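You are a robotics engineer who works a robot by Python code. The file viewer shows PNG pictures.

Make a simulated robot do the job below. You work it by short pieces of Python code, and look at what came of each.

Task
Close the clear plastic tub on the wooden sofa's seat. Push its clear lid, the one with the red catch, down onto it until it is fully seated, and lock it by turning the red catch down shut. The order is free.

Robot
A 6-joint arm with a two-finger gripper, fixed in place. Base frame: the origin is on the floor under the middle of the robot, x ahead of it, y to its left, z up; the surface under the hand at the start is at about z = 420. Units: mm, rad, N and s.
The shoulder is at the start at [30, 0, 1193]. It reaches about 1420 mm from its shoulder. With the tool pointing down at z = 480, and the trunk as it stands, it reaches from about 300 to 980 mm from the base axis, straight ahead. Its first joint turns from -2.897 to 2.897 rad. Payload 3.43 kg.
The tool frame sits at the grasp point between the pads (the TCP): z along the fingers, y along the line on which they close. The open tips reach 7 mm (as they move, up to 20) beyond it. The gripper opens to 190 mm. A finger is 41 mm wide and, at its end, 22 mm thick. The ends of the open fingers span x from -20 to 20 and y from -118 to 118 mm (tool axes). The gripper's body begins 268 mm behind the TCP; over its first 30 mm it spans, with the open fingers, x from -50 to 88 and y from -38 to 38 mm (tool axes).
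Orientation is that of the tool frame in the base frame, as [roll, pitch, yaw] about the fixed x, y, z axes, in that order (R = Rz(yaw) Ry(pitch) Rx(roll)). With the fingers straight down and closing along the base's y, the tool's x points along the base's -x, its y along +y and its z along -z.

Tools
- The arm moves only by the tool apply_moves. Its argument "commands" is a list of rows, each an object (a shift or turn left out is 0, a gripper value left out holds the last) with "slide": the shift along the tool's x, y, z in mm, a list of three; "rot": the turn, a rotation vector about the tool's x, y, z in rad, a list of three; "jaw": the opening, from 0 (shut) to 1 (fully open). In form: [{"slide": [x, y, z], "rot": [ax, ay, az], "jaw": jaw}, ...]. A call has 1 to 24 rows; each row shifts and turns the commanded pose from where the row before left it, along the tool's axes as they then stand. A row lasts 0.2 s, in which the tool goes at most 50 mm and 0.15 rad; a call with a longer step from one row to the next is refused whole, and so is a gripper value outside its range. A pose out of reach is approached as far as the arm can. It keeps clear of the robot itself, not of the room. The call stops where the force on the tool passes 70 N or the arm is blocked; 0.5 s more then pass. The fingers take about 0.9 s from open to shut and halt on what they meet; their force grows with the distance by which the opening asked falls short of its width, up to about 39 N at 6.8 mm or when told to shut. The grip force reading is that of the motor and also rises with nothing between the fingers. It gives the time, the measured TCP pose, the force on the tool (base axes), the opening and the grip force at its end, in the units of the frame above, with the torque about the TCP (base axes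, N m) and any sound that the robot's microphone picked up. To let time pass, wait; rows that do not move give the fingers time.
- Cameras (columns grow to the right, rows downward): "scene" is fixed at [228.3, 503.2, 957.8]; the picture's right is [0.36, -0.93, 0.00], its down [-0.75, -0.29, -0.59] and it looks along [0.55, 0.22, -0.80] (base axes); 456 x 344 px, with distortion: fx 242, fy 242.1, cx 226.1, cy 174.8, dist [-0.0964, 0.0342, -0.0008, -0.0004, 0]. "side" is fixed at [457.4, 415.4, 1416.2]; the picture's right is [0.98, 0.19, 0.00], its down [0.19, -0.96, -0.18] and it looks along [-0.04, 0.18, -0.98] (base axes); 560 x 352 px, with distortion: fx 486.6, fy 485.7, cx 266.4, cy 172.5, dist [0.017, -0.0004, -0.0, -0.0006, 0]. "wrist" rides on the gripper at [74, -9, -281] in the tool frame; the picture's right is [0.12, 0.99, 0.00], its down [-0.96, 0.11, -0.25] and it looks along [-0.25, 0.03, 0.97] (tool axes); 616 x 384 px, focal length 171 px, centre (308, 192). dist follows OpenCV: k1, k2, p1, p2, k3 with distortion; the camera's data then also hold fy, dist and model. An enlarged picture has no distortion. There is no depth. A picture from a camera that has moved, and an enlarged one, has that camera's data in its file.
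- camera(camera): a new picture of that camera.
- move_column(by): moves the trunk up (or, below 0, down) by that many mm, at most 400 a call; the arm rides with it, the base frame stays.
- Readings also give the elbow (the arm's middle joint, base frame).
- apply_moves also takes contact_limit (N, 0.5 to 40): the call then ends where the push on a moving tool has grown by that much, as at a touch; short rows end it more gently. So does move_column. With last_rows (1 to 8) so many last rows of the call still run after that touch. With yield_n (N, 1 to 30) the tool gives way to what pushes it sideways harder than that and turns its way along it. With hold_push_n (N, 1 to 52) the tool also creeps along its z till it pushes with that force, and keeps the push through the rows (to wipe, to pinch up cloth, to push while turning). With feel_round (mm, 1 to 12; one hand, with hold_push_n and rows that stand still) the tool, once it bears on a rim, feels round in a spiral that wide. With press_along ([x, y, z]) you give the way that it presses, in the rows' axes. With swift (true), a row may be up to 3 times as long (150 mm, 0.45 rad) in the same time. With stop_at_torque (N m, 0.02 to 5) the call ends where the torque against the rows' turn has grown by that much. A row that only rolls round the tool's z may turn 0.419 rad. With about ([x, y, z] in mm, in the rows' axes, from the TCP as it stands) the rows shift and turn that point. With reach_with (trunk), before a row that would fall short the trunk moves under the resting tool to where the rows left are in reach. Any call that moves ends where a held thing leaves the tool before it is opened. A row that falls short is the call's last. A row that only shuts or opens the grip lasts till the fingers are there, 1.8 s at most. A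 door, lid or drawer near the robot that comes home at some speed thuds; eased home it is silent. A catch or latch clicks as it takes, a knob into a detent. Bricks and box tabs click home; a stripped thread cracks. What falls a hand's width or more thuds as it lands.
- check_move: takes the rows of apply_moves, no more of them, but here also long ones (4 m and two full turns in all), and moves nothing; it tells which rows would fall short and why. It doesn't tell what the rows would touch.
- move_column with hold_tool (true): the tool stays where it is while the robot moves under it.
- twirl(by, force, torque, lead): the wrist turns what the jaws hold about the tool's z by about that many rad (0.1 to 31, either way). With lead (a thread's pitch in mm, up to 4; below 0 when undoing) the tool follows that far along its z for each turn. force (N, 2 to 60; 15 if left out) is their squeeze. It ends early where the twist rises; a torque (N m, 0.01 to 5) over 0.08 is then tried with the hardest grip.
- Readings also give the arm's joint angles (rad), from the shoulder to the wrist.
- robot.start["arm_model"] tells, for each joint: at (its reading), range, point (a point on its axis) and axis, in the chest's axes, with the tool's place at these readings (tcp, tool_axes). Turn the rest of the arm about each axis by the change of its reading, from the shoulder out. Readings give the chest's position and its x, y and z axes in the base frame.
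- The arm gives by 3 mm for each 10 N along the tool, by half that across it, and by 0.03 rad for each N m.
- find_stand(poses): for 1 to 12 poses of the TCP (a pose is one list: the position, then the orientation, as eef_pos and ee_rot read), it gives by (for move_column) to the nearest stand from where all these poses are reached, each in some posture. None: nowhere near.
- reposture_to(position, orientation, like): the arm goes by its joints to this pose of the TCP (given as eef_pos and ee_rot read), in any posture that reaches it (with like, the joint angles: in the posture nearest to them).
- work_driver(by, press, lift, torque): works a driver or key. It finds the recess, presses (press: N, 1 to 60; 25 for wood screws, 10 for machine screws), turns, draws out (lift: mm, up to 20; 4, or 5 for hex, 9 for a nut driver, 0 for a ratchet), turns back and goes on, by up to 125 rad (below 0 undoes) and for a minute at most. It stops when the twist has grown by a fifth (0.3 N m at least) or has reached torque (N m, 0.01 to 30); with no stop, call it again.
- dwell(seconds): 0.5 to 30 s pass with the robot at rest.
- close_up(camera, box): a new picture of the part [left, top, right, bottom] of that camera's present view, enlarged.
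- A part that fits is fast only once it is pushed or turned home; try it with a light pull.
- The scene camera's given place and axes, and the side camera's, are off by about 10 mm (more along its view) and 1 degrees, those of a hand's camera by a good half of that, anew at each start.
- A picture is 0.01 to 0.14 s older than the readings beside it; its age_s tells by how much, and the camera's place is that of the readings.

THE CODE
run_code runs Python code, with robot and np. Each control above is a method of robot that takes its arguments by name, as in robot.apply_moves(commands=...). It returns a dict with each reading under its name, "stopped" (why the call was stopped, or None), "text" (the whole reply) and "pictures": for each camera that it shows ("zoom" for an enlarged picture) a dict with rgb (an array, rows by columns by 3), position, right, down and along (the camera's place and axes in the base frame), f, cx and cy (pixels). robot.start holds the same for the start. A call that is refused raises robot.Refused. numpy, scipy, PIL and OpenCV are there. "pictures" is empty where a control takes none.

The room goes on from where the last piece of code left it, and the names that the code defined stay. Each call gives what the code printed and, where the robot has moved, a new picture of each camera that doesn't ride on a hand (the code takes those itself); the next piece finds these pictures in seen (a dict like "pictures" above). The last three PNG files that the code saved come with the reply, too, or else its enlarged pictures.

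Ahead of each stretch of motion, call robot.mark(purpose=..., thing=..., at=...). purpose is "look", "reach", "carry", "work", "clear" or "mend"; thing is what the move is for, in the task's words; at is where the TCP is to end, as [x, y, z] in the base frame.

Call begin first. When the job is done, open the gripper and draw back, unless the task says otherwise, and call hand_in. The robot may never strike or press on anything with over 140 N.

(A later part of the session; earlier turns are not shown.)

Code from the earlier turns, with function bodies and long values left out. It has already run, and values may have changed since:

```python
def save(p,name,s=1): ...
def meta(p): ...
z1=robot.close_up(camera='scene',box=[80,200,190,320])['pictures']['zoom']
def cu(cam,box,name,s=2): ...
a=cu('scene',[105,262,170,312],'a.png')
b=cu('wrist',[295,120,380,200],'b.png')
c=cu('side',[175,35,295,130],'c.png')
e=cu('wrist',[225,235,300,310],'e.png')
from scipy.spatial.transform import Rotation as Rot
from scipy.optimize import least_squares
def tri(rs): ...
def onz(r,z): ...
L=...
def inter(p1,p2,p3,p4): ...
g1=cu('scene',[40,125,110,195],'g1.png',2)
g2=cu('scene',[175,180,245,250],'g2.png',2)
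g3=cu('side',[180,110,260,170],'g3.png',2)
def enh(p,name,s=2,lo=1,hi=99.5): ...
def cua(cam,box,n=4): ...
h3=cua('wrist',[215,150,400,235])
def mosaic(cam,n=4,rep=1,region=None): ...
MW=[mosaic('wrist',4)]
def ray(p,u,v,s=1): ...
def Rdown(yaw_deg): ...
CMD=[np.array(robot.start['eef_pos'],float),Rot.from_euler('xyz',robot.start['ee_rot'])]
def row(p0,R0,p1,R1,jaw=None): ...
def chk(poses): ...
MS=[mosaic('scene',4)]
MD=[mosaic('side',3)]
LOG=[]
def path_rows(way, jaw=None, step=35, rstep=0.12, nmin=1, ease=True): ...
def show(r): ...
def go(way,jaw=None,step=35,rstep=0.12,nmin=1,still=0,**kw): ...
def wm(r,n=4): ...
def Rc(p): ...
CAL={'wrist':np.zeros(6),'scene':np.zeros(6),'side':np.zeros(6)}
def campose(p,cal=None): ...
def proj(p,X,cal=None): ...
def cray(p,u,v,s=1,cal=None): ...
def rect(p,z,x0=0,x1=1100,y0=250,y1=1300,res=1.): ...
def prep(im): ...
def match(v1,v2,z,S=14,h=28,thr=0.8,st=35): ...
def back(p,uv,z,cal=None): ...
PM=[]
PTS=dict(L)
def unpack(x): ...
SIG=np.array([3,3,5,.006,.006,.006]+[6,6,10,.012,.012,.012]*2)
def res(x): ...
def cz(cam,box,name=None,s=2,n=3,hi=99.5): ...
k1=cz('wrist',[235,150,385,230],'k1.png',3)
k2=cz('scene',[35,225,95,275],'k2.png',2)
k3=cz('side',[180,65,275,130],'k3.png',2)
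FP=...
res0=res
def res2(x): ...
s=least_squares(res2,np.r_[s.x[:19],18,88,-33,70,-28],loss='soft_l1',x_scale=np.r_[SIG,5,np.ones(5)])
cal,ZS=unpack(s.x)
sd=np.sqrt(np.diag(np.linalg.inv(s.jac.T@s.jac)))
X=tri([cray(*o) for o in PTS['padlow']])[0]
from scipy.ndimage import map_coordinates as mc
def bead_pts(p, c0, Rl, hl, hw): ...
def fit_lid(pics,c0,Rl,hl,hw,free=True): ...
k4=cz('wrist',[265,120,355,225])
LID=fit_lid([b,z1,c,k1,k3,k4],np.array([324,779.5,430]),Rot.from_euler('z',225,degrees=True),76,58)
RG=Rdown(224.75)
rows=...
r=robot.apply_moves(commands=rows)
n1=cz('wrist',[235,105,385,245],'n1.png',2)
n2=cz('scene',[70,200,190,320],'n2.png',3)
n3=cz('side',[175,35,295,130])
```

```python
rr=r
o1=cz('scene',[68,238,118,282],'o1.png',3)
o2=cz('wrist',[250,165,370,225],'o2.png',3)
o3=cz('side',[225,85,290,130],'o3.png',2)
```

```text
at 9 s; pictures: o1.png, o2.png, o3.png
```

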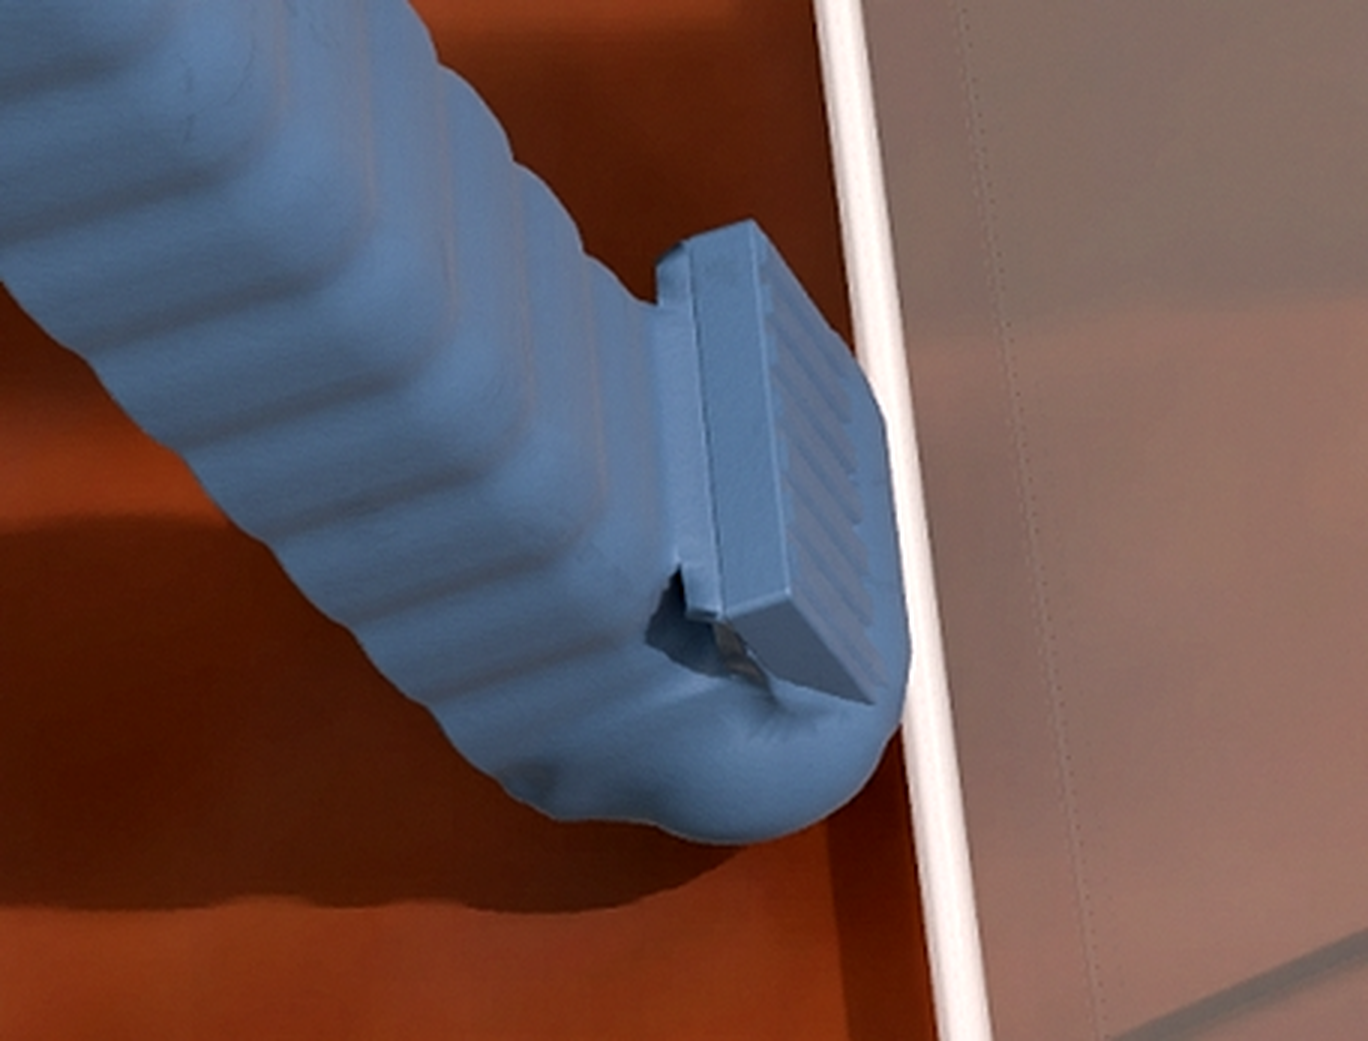

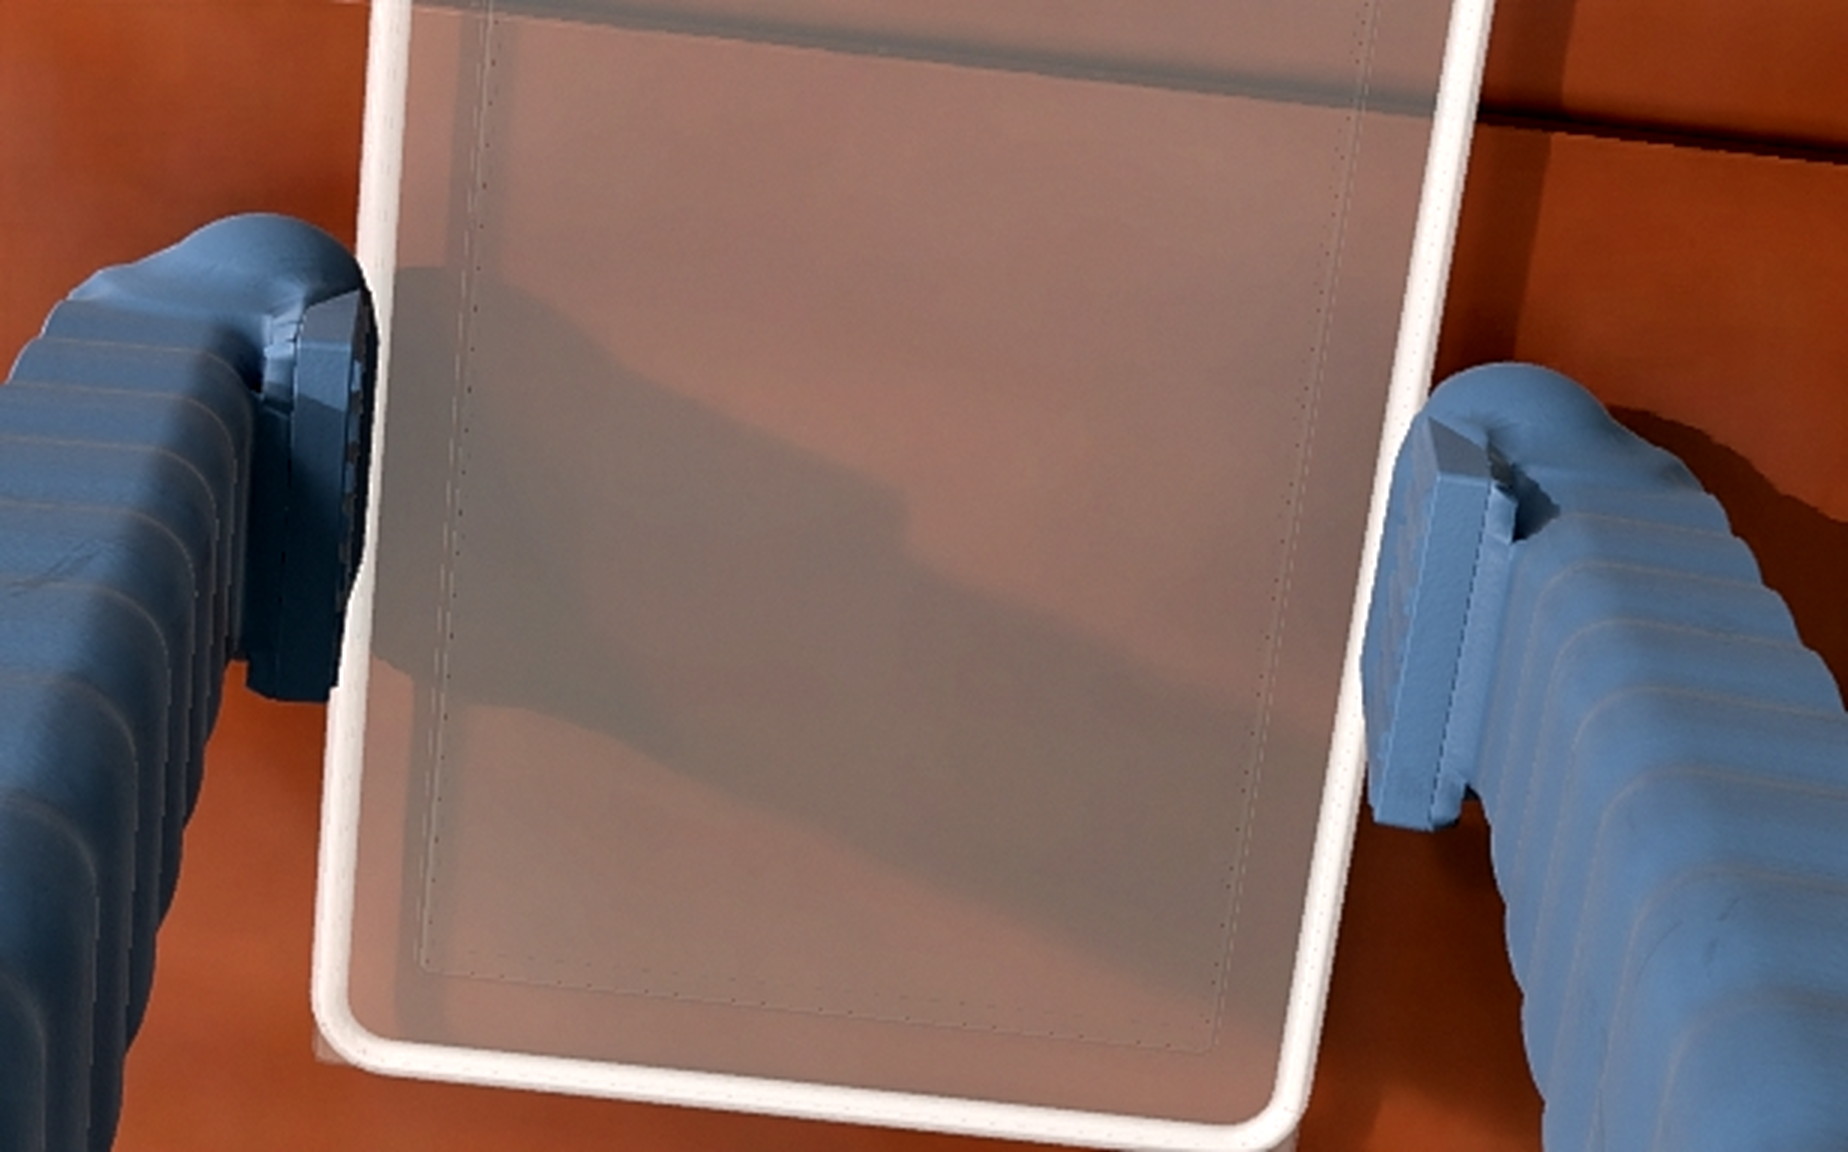

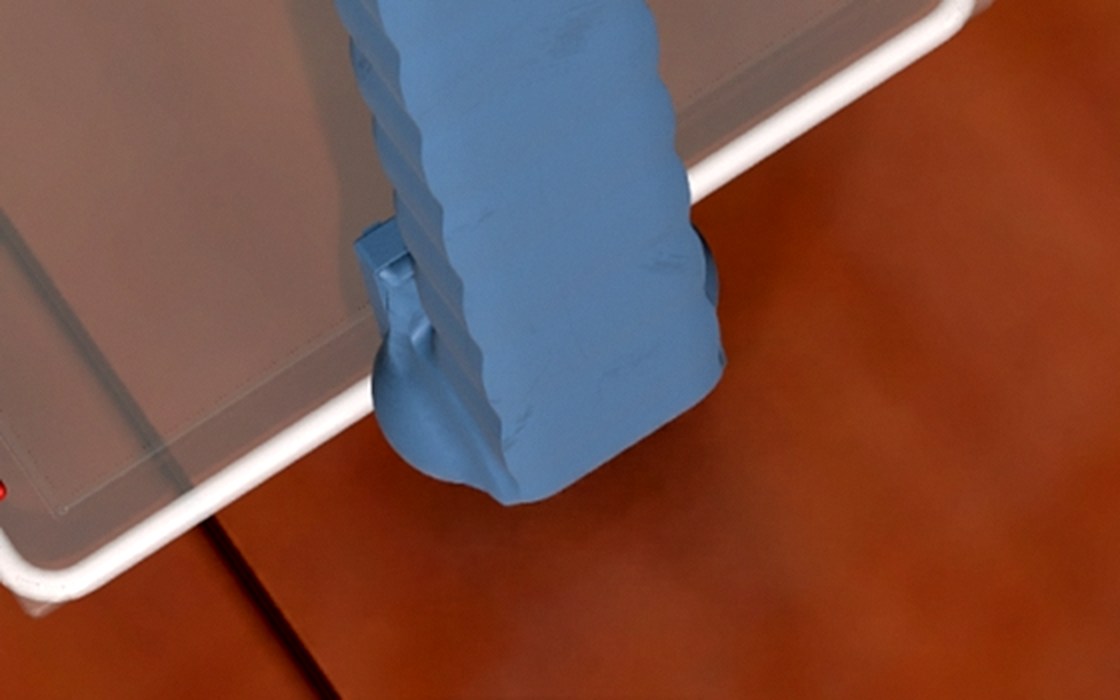

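```python
o4=cz('scene',[135,215,185,259],'o4.png',2)
P3=(np.array(rr['eef_pos']),Rot.from_euler('xyz',rr['ee_rot']))
def tt(pose,obs):
    X,e_=tri([cray(*o) for o in obs]); return pose[1].inv().apply(X-pose[0]),X,e_
print('190 top',tt(MW[0]['pose'],[(h3,1008,384,2),(g1,338,420,2)]))
print('190 low',tt(MW[0]['pose'],[(h3,1006,356,2),(g1,404,530,2)]))
print('190 nail',tt(MW[0]['pose'],[(g3,402,518,2),(g2,553,522,2)]))
print('152 top',tt(MW[1]['pose'],[(k1,1474,577,3),(k2,495,399,2)]))
print('152 low',tt(MW[1]['pose'],PTS['padlow']))
print('113 top',tt(P3,[(o2,1437,475,3),(o1,789,591,3)]))
print('113 low',tt(P3,[(o2,1428,415,3),(o1,872,703,3)]))
```

```text
190 top (array([ 19.12 ,  88.63 , -32.817]), array([334.505, 770.448, 722.096]), array([0.251, 0.251]))
190 low (array([19.381, 97.548, -4.253]), array([334.172, 779.41 , 693.547]), array([0.139, 0.139]))
190 nail (array([  20.113, -124.041,   -9.172]), array([333.803, 557.813, 698.114]), array([0.025, 0.025]))
152 top (array([ 18.178,  71.904, -26.95 ]), array([259.144, 817.155, 548.256]), array([0.141, 0.141]))
152 low (array([18.489, 78.581,  0.826]), array([254.238, 821.717, 520.484]), array([0.357, 0.357]))
113 top (array([ 20.472,  53.399, -31.382]), array([271.949, 803.134, 473.782]), array([0.278, 0.278]))
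113 low (array([21.023, 57.987, -3.834]), array([268.449, 806.028, 446.22 ]), array([0.334, 0.334]))
at 9 s; pictures: o4.png
```

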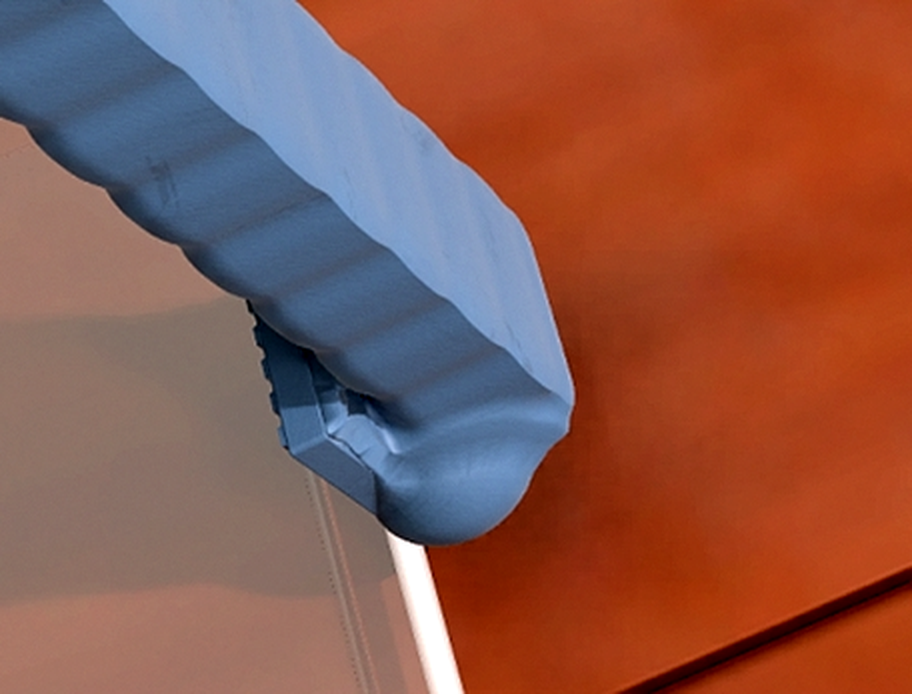

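```python
m=wm(rr)
for v1,v2 in [(MW[2],MW[0]),(MW[2],MW[1]),(MW[2],MS[1]),(MW[2],MD[1])]:
    mm=match(v1,v2,ZS); print(len(mm)); PM.append((v1,v2,mm))
s=least_squares(res2,s.x,loss='soft_l1',x_scale=np.r_[SIG,5,np.ones(5)])
cal,ZS=unpack(s.x); sd=np.sqrt(np.diag(np.linalg.inv(s.jac.T@s.jac)))
print(cal,ZS,s.x[19:],np.median(np.abs(s.fun)))
CAL.update(cal)
def pose_err(m,refs):
    obs=[(v,match(m,v,ZS)) for v in refs]; obs=[o for o in obs if len(o[1])]
    def rs(x):
        c2=dict(CAL); c2['wrist']=CAL['wrist']+x
        return np.concatenate([(back(m,mm[:,0],ZS,c2)-back(v,mm[:,1],ZS))[:,:2].ravel() for v,mm in obs])
    s_=least_squares(rs,np.zeros(6),loss='soft_l1',f_scale=.4,x_scale=[1,1,1,.003,.003,.003])
    R=Rc(m); print('n',len(s_.fun)//2,'dpos',R@s_.x[:3],'drot',R@s_.x[3:],'res',np.median(np.abs(s_.fun)),'tcp err',R@s_.x[:3]+np.cross(R@s_.x[3:],m['pose'][0]-m['position'])); return s_.x
for i in range(4): pose_err(MW[i],[v for j,v in enumerate(MW[:3]) if j!=i]+[MS[1]])
print('113 top',tt(P3,[(o2,1437,475,3),(o1,789,591,3)]))
print('113 low',tt(P3,[(o2,1428,415,3),(o1,872,703,3)]))
print('113 top -y',tt(P3,[(o2,350,343,3),(o4,294,456,2),(o3,355,243,2)]))
print('152 top',tt(MW[1]['pose'],[(k1,1474,577,3),(k2,495,399,2)]))
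print(P3[1].inv().apply(o2['position']-P3[0]),MW[1]['pose'][1].inv().apply(k1['position']-MW[1]['pose'][0]))
LID=fit_lid([b,z1,c,k1,k3,k4,MW[2]],*LID)
```

```text
66
124
78
75
{'wrist': array([ 2.381,  3.793, -3.685, -0.005,  0.003,  0.006]), 'scene': array([-5.636, -7.706, 10.18 ,  0.004,  0.002,  0.011]), 'side': array([ 1.948,  1.606,  4.296,  0.003, -0.006,  0.008])} 422.276571383872 [ 18.286  87.823 -36.73   70.329 -33.573] 0.37917561467811345
n 349 dpos [0.113 1.479 0.532] drot [-0.002  0.    -0.   ] res 0.267702783329554 tcp err [-0.006  0.805  0.476]
n 351 dpos [-0.371 -2.15  -0.843] drot [ 0.002 -0.001  0.001] res 0.40495772446081446 tcp err [-0.032 -1.676 -0.688]
n 273 dpos [0.175 1.432 0.743] drot [0.001 0.001 0.   ] res 0.2883785697864596 tcp err [-0.187  1.79   0.761]
n 442 dpos [-0.072 -0.551 -0.377] drot [ 0.    -0.003  0.   ] res 0.45364285712952324 tcp err [ 0.693 -0.434 -0.223]
113 top (array([ 18.547,  54.127, -31.94 ]), array([272.809, 805.003, 474.344]), array([0.236, 0.236]))
113 low (array([19.234, 58.713, -4.364]), array([269.215, 807.8  , 446.754]), array([0.276, 0.276]))
113 top -y (array([ 18.908, -53.773, -29.357]), array([348.184, 727.784, 472.039]), array([0.267, 0.208, 0.201]))
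152 top (array([ 16.47 ,  72.341, -28.653]), array([260.044, 818.668, 549.963]), array([0.181, 0.181]))
[  74.737  -10.163 -281.3  ] [  73.383   -9.866 -281.053]
lid [325.413 779.098 430.793] [   0.003    0.175 -135.329] 77.44912495043718 59.54943861809175 n [ 34 154 161 143] res 0.5687562505395019 bead 3.75
at 9 s; pictures: 241_zoom.png, 242_zoom.png, 243_zoom.png
```

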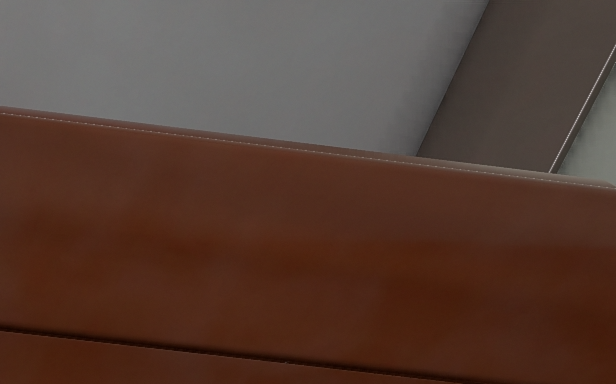

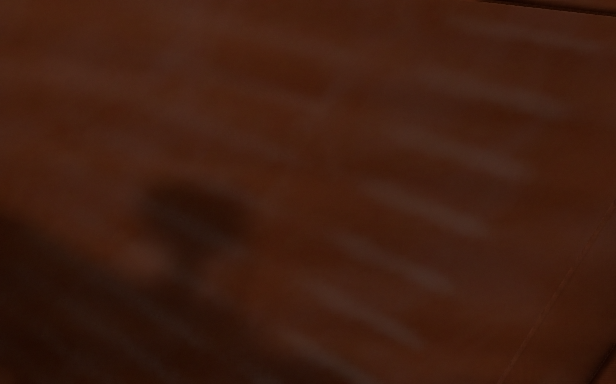

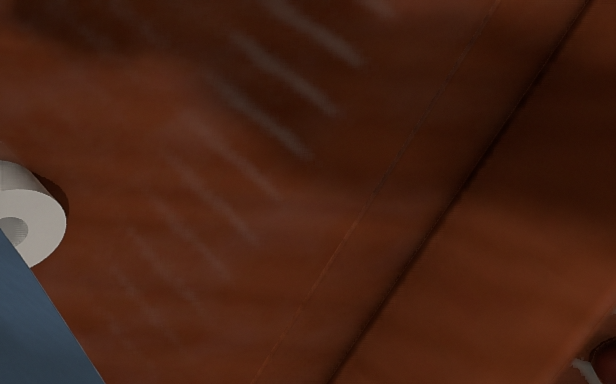

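```python
for i,ps in enumerate([[MW[0],b,e,h3],[MW[1],k1,k4],[MW[2]],[MW[3],o2,n1]]):
    for p in ps: p['cam']='w%d'%i
    CAL['w%d'%i]=CAL['wrist'].copy()
for v1,v2 in [(MW[3],MW[0]),(MW[3],MW[2]),(MW[3],MS[1])]:
    mm=match(v1,v2,ZS); PM.append((v1,v2,mm))
PTS.update({'p190top':[(h3,1008,384,2),(g1,338,420,2)],'p190top2':[(h3,975,533,2),(g1,541,226,2)],'p190low':[(h3,1006,356,2),(g1,404,530,2)],'p152top':[(k1,1474,577,3),(k2,495,399,2)],
'p113top':[(o2,1437,475,3),(o1,789,591,3)],'p113top2':[(o2,1378,822,3),(o1,751,220,3)],'p113low':[(o2,1428,415,3),(o1,872,703,3)],'p113top-':[(o2,350,343,3),(o4,294,456,2),(o3,355,243,2)],'p113low-':[(o2,360,291,3),(o4,376,514,2)]})
def BA(nv):
    names=['wrist','scene','side']+['w%d'%i for i in range(nv)]
    x0=np.concatenate([CAL.get(n,CAL['wrist']) for n in names]); sv=np.array([1.2,1.2,1.,.002,.002,.002])
    def rs(x):
        cal={n:x[6*i:6*i+6] for i,n in enumerate(names)}; R=[x[:18]/SIG]+[(cal['w%d'%i]-cal['wrist'])/sv for i in range(nv)]
        for v1,v2,mm in PM: R.append(((back(v1,mm[:,0],420,cal)-back(v2,mm[:,1],420,cal))[:,:2]/.5).ravel())
        for k,v in PTS.items():
            q=[cray(*o,cal=cal) for o in v]; X,_=tri(q)
            for o,dd in q: R.append(np.cross(X-o,dd)/(1.5 if k.startswith('tub') else .25))
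        return np.concatenate(R)
    s_=least_squares(rs,x0,loss='soft_l1',x_scale=np.tile([1,1,1,.002,.002,.002],len(names)))
    for i,n in enumerate(names): CAL[n]=s_.x[6*i:6*i+6]; print(n,CAL[n][:3],CAL[n][3:]*1000)
    print('med',np.median(np.abs(s_.fun))*.5)
ZS=420.; BA(4)
LID=fit_lid([b,z1,c,k1,k3,k4,MW[2]],np.array([325,779,428.7]),*LID[1:])
for k,v in PTS.items():
    X,e_=tri([cray(*o) for o in v]); print(k,X,e_,'lid frame',LID[1].inv().apply(X-LID[0]))
for i in range(4): print(campose(MW[i])[0],MW[i]['position'],MW[i]['pose'][0])
enh(o4,'o4.png',1)
```

```text
wrist [ -29.446 -103.419  183.05 ] [-7.561  3.287 -1.172]
scene [-69.015 170.268 322.364] [ 7.435 -0.356  6.213]
side [-101.501  -36.514  684.007] [ 1.203 -1.426  2.043]
w0 [ -28.841 -103.83   350.804] [-7.801  2.89  -1.142]
w1 [ -30.36  -116.918  232.433] [-7.845  3.538 -1.17 ]
w2 [ -28.69  -100.718  176.538] [-7.079  5.356 -1.372]
w3 [ -30.922 -103.411  181.662] [-8.044  2.165 -1.131]
med 0.055633648132129565
numpy/_core/_methods.py:222: RuntimeWarning: Degrees of freedom <= 0 for slice
  ret = _var(a, axis=axis, dtype=dtype, out=out, ddof=ddof,
numpy/_core/_methods.py:180: RuntimeWarning: invalid value encountered in divide
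  arrmean = um.true_divide(arrmean, div, out=arrmean,
numpy/_core/_methods.py:214: RuntimeWarning: invalid value encountered in scalar divide
  ret = ret.dtype.type(ret / rcount)
numpy/_core/fromnumeric.py:3860: RuntimeWarning: Mean of empty slice.
  return _methods._mean(a, axis=axis, dtype=dtype,
numpy/_core/_methods.py:144: RuntimeWarning: invalid value encountered in scalar divide
  ret = ret.dtype.type(ret / rcount)
lid [325.  779.  428.7] [   0.003    0.175 -135.329] 77.44912495043718 59.54943861809175 n [] res nan bead nan
T1 [249.883 657.933 425.464] [0.087 0.101 0.151 0.036] lid frame [138.543  33.288  -2.814]
T2 [252.485 655.38  425.445] [0.045 0.066 0.026 0.044] lid frame [138.487  36.933  -2.833]
tub0 [379.624 629.271 456.783] [0.128 0.276 0.178] lid frame [ 66.332 144.885  28.277]
tub1 [430.981 627.273 457.248] [0.052 0.079 0.123] lid frame [ 31.211 182.412  28.634]
tub2 [429.436 587.683 457.34 ] [0.055 0.309 0.301] lid frame [ 60.143 209.48   28.812]
tub3 [378.043 589.973 456.618] [0.193 0.321 0.148] lid frame [ 95.083 171.721  28.199]
padlow [259.663 690.052 454.141] [0.072 0.072] lid frame [108.92   17.324  25.773]
bar1 [258.555 666.724 424.149] [0.032 0.022 0.025 0.045] lid frame [126.2    33.133  -4.168]
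bar2 [276.843 648.561 424.11 ] [0.032 0.028 0.058 0.012] lid frame [125.963  58.907  -4.209]
plugB [279.211 648.921 421.326] [0.122 0.12  0.059 0.046] lid frame [124.035  60.316  -6.998]
p190top [286.47  673.495 521.021] [0.097 0.097] lid frame [101.291  47.949  92.629]
p190top2 [298.718 673.459 520.913] [0.017 0.017] lid frame [92.607 56.585 92.493]
p190low [286.344 676.464 511.505] [0.033 0.033] lid frame [99.323 45.748 83.106]
p152top [261.296 688.53  463.416] [0.001 0.001] lid frame [108.8    19.555  35.048]
p113top [265.74  684.737 437.209] [0.002 0.002] lid frame [108.387  25.375   8.839]
p113top2 [274.498 693.609 436.819] [0.025 0.025] lid frame [95.922 25.223  8.41 ]
p113low [264.569 685.681 427.966] [0.015 0.015] lid frame [108.584  23.881  -0.403]
p113top- [290.987 659.04  436.836] [0.03  0.065 0.087] lid frame [108.499  61.399   8.464]
p113low- [292.063 657.991 427.557] [0.006 0.006] lid frame [108.499  62.902  -0.815]
[268.222 641.456 604.133] [279.  671.8 969.7] [353.7 681.9 689.1]
[267.015 656.957 548.119] [277.5 719.8 802.2] [322.8 779.1 521.3]
[267.45  656.874 519.317] [278.  717.3 715.2] [323.6 777.6 434.6]
[266.917 657.319 522.052] [276.8 719.7 723.7] [324.1 779.4 442.6]
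at 9 s; pictures: o4.png
```

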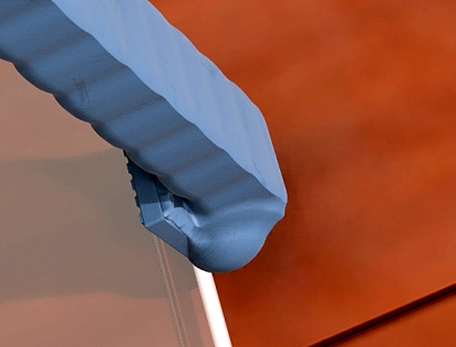

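```python
def rob(v): return np.sign(v)*np.sqrt(2*(np.sqrt(1+v*v)-1))
def BA(nv,reset=False):
    names=['wrist','scene','side']+['w%d'%i for i in range(nv)]
    x0=np.concatenate([CAL.get(n,CAL['wrist']) for n in names])*(0 if reset else 1); sv=np.array([1.2,1.2,1.,.002,.002,.002])
    def rs(x):
        cal={n:x[6*i:6*i+6] for i,n in enumerate(names)}; Pr=[x[:18]/SIG]+[(cal['w%d'%i]-cal['wrist'])/sv for i in range(nv)]; R=[]
        sc=530/(campose(MS[0],cal)[0][2]-420)
        for v1,v2,mm in PM: R.append(((back(v1,mm[:,0],420,cal)-back(v2,mm[:,1],420,cal))[:,:2]/.4).ravel())
        for k,v in PTS.items():
            q=[cray(*o,cal=cal) for o in v]; X,_=tri(q)
            for o,dd in q: R.append(np.cross(X-o,dd)/(1.5 if k.startswith('tub') else .25))
        return np.concatenate(Pr+[rob(np.concatenate(R)*sc)])
    s_=least_squares(rs,x0,x_scale=np.tile([1,1,1,.002,.002,.002],len(names)))
    for i,n in enumerate(names): CAL[n]=s_.x[6*i:6*i+6]; print(n,CAL[n][:3],CAL[n][3:]*1000)
    print('med',np.median(np.abs(s_.fun))*.4)
BA(4,True)
LID=fit_lid([b,z1,c,k1,k3,k4,MW[2]],np.array([325,779,428.7]),*LID[1:])
for k,v in PTS.items():
    X,e_=tri([cray(*o) for o in v]); print(k,X,e_,'lid frame',LID[1].inv().apply(X-LID[0]))
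for i in range(4): print(campose(MW[i])[0],MW[i]['position'],MW[i]['pose'][0])
enh(o4,'o4.png',1)
```

```text
wrist [ 1.294  0.685 -2.558] [-7.536  2.672  0.929]
scene [-3.732 -4.569 10.335] [7.545 1.139 7.917]
side [-3.257  1.272  3.1  ] [ 0.658 -0.867  4.241]
w0 [ 1.157  1.194 -2.718] [-8.013  2.08   1.017]
w1 [ 1.039 -0.668 -2.544] [-7.873  2.786  0.936]
w2 [ 1.801  1.72  -2.521] [-7.043  4.584  0.8  ]
w3 [ 1.387  0.603 -2.55 ] [-8.05   1.535  1.067]
med 0.1558362170855877
lid [325.037 776.718 429.058] [  -0.024   -0.013 -135.045] 77.59458978571355 59.52388852498033 n [ 34 154 161 143] res 0.06504907486950982 bead 3.75
T1 [224.529 722.45  436.378] [0.277 0.287 0.45  0.11 ] lid frame [109.471 -32.614   7.281]
T2 [232.322 714.77  436.323] [0.125 0.203 0.047 0.116] lid frame [109.382 -21.673   7.23 ]
tub0 [613.752 635.569 530.441] [0.391 0.836 0.56 ] lid frame [-104.56   303.835  101.534]
tub1 [767.927 629.227 531.846] [0.132 0.221 0.333] lid frame [-209.183  417.254  103.01 ]
tub2 [763.032 510.39  532.128] [0.176 0.916 0.873] lid frame [-121.755  497.893  103.305]
tub3 [608.745 517.618 529.957] [0.565 0.967 0.452] lid frame [-17.679 383.767 101.063]
padlow [254.094 818.789 522.433] [0.212 0.212] lid frame [ 20.5   -79.936  93.337]
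bar1 [250.619 748.773 432.439] [0.092 0.037 0.06  0.121] lid frame [ 72.409 -32.806   3.35 ]
bar2 [305.385 694.137 432.334] [0.09  0.11  0.182 0.03 ] lid frame [72.256 44.553  3.278]
plugB [312.497 695.199 423.979] [0.376 0.386 0.197 0.149] lid frame [66.471 48.83  -5.074]
p190top [334.414 768.989 723.159] [0.276 0.276] lid frame [ -1.107  11.972 294.107]
p190top2 [371.181 768.798 722.837] [0.033 0.033] lid frame [-26.99   38.085 293.802]
p190low [334.06  777.895 694.591] [0.114 0.114] lid frame [ -7.156   5.432 265.537]
p152top [258.98  814.211 550.28 ] [0.001 0.001] lid frame [ 20.284 -73.256 121.187]
p113top [272.331 802.908 471.411] [0.006 0.006] lid frame [ 18.803 -55.791  42.326]
p113top2 [298.703 829.522 470.198] [0.055 0.055] lid frame [-18.664 -55.99   41.121]
p113low [268.825 805.746 443.658] [0.034 0.034] lid frame [ 19.273 -60.265  14.571]
p113top- [347.908 725.497 470.57 ] [0.092 0.227 0.265] lid frame [20.015 52.39  41.529]
p113low- [351.181 722.363 442.587] [0.04 0.04] lid frame [19.906 56.931 13.548]
[279.347 673.008 972.628] [279.  671.8 969.7] [353.7 681.9 689.1]
[275.893 719.44  804.499] [277.5 719.8 802.2] [322.8 779.1 521.3]
[277.226 719.238 718.064] [278.  717.3 715.2] [323.6 777.6 434.6]
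[275.682 720.529 726.318] [276.8 719.7 723.7] [324.1 779.4 442.6]
at 9 s; pictures: o4.png
```

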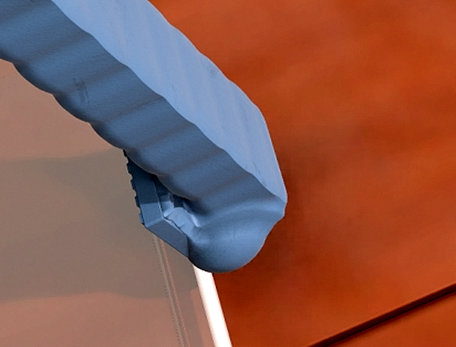

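```python
robot.mark(purpose='mend',thing='clear lid with the red catch',at=[323.6,778.2,437.2])
r=go([([323.6,778.2,441.5],RG)],step=3)
r=go([([323.6,778.2,441.5],RG)],jaw=120/190)
r=go([([323.6,778.2,437.0],RG)],step=1.5,still=2)
```

```text
clock: 10.2 | eef_pos: [323.2, 779.0, 443.4] | ee_rot: [-3.139, 0.003, -2.365] | contact_force: [-0.4, -0.7, 7.3] | moment: [-0.02, 0.03, 0.01] | width: 112.5 | grip_force: 2.5 | trunk travel left (down, up): [-170.0, 270.0] | chest position: [0.3, -1.4, 1192.8]
clock: 11.7 | eef_pos: [324.9, 778.9, 444.5] | ee_rot: [-3.137, 0.001, -2.365] | contact_force: [0.1, -0.2, 0.5] | mean force: [-0.59, -0.1, 0.29] | moment: [0.03, -0.01, 0.01] | width: 120.2 | grip_force: 0.0 | trunk travel left (down, up): [-170.0, 270.0] | chest position: [0.5, -1.1, 1192.8]
clock: 12.7 | eef_pos: [323.2, 777.4, 439.1] | ee_rot: [3.135, 0.004, -2.363] | contact_force: [0.8, 0.0, 4.9] | mean force: [0.61, 0.05, 5.17] | moment: [0.17, 0.22, -0.04] | width: 120.2 | grip_force: 0.1 | trunk travel left (down, up): [-170.0, 270.0] | chest position: [0.4, -1.3, 1192.9]
at 13 s; pictures: scene, side
```

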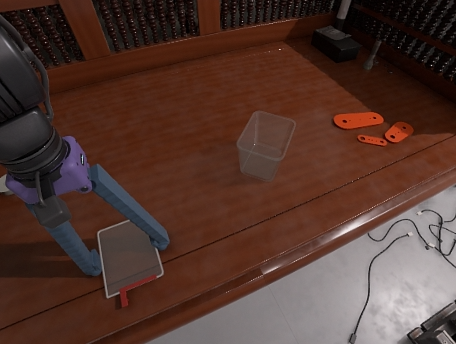

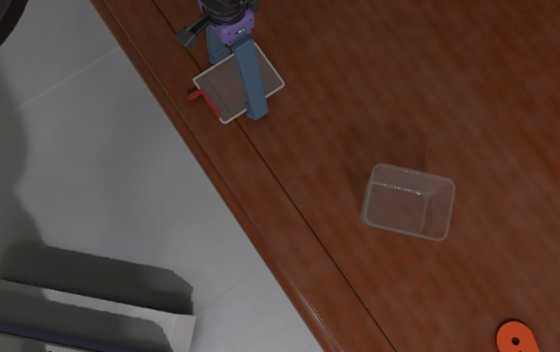

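```python
q1=cz('scene',[68,238,118,282],'o1.png',2)
q2=cz('wrist',[250,165,370,225],'o2.png',3)
q3=cz('scene',[135,215,185,259],'o4.png',2)
for x in LOG: print(x['eef_pos'],x['joint angles'],x['chest position'])
```

```text
[322.8, 779.1, 521.3] [-1.211, 1.34, 0.0, 1.244, -0.002, 0.557, 0.428] [-0.0, 0.8, 1192.3]
[322.5, 777.0, 446.0] [-1.211, 1.466, 0.0, 1.134, -0.002, 0.543, 0.428] [-0.1, 0.6, 1192.3]
[323.6, 777.6, 434.6] [-1.21, 1.484, 0.0, 1.121, 0.0, 0.538, 0.426] [-0.1, 0.7, 1192.3]
[323.2, 779.0, 443.4] [-1.213, 1.468, 0.0, 1.133, -0.007, 0.539, 0.443] [0.3, -1.4, 1192.8]
[324.9, 778.9, 444.5] [-1.211, 1.468, 0.0, 1.131, -0.007, 0.543, 0.44] [0.5, -1.1, 1192.8]
[323.2, 777.4, 439.1] [-1.21, 1.473, 0.0, 1.138, 0.009, 0.525, 0.426] [0.4, -1.3, 1192.9]
at 13 s; pictures: o1.png, o2.png, o4.png
```

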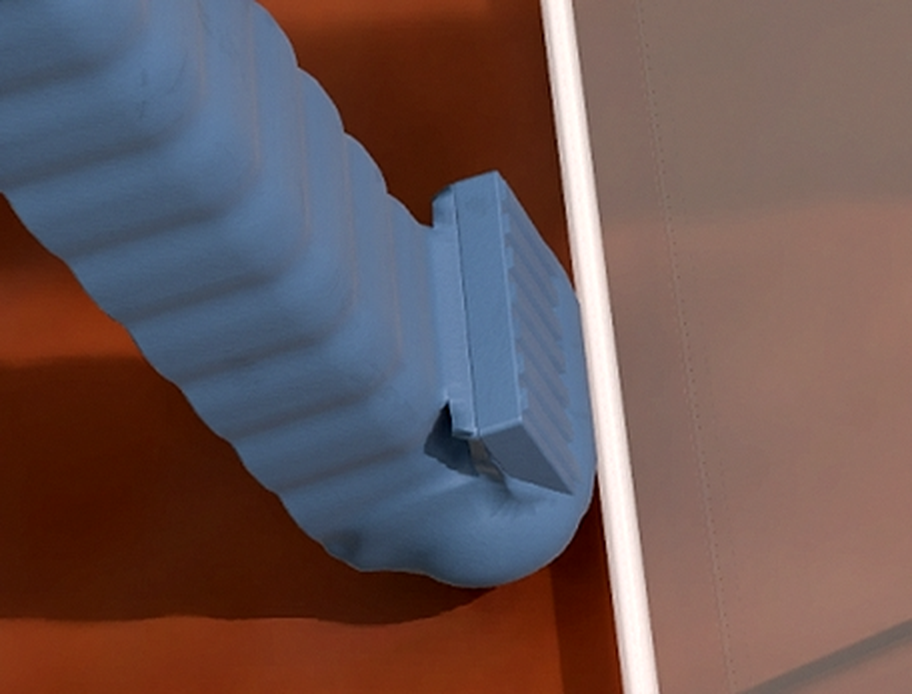

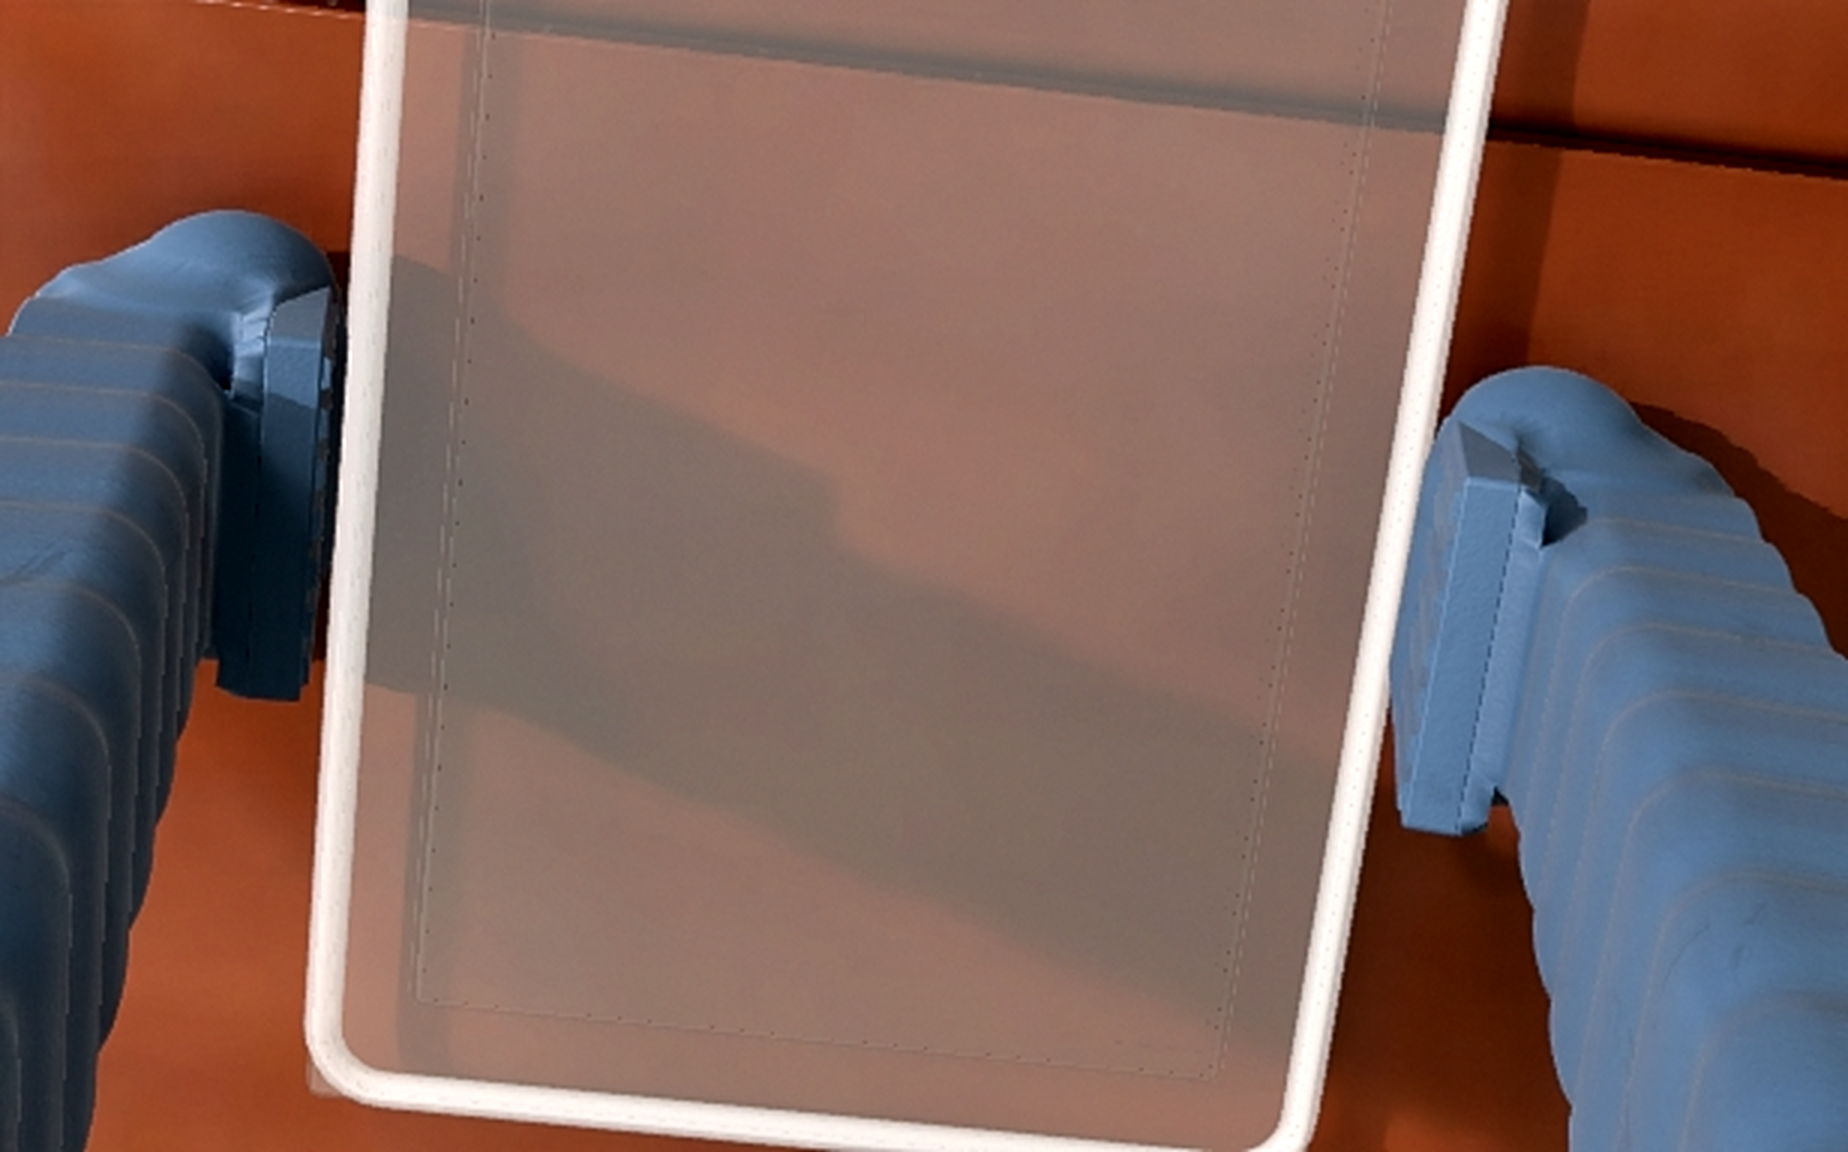

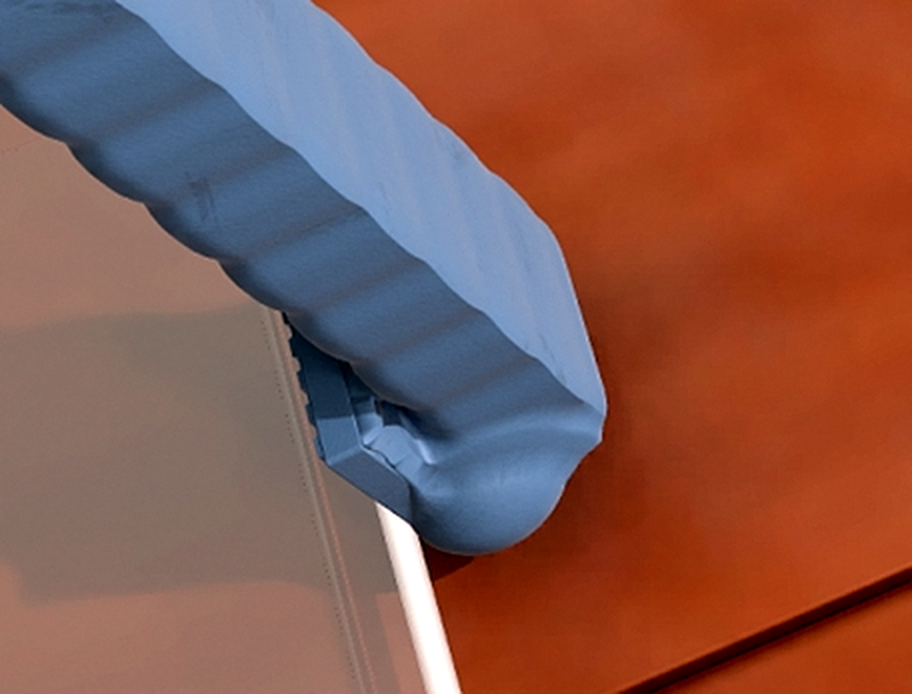

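```python
robot.mark(purpose='mend',thing='clear lid with the red catch',at=[323.4,778.2,435])
r=go([([323.4,778.2,437.0],RG)],jaw=127/190)
r=go([([323.4,778.2,434.2],RG)],step=1.0,still=2)
```

```text
clock: 14.3 | eef_pos: [323.0, 777.5, 436.6] | ee_rot: [-3.14, 0.003, -2.362] | contact_force: [0.1, 0.5, -0.2] | moment: [0.0, -0.02, 0.0] | width: 127.1 | grip_force: 0.1 | trunk travel left (down, up): [-170.0, 270.0] | chest position: [0.2, -1.0, 1192.9]
clock: 15.3 | eef_pos: [322.6, 777.4, 435.0] | ee_rot: [3.141, 0.002, -2.362] | contact_force: [-0.8, -0.9, 2.2] | mean force: [-0.35, -0.51, 3.19] | moment: [0.04, 0.07, -0.01] | width: 127.1 | grip_force: 0.0 | trunk travel left (down, up): [-170.0, 270.0] | chest position: [0.4, -1.2, 1192.9]
at 15 s; pictures: scene, side
```

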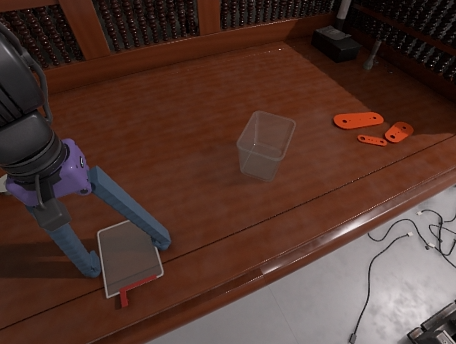

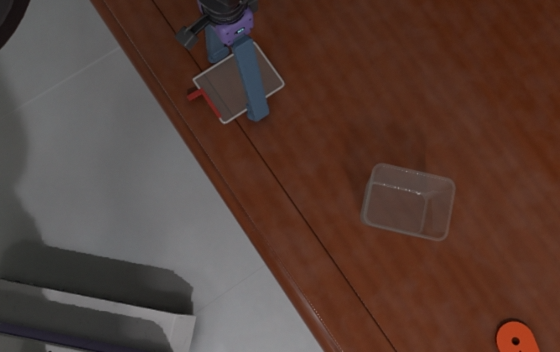

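```python
q1=cz('scene',[68,238,118,282],'o1.png',2)
q2=cz('wrist',[250,165,370,225],'o2.png',3)
q3=cz('scene',[135,215,185,259],'o4.png',2)
```

```text
at 15 s; pictures: o1.png, o2.png, o4.png
```

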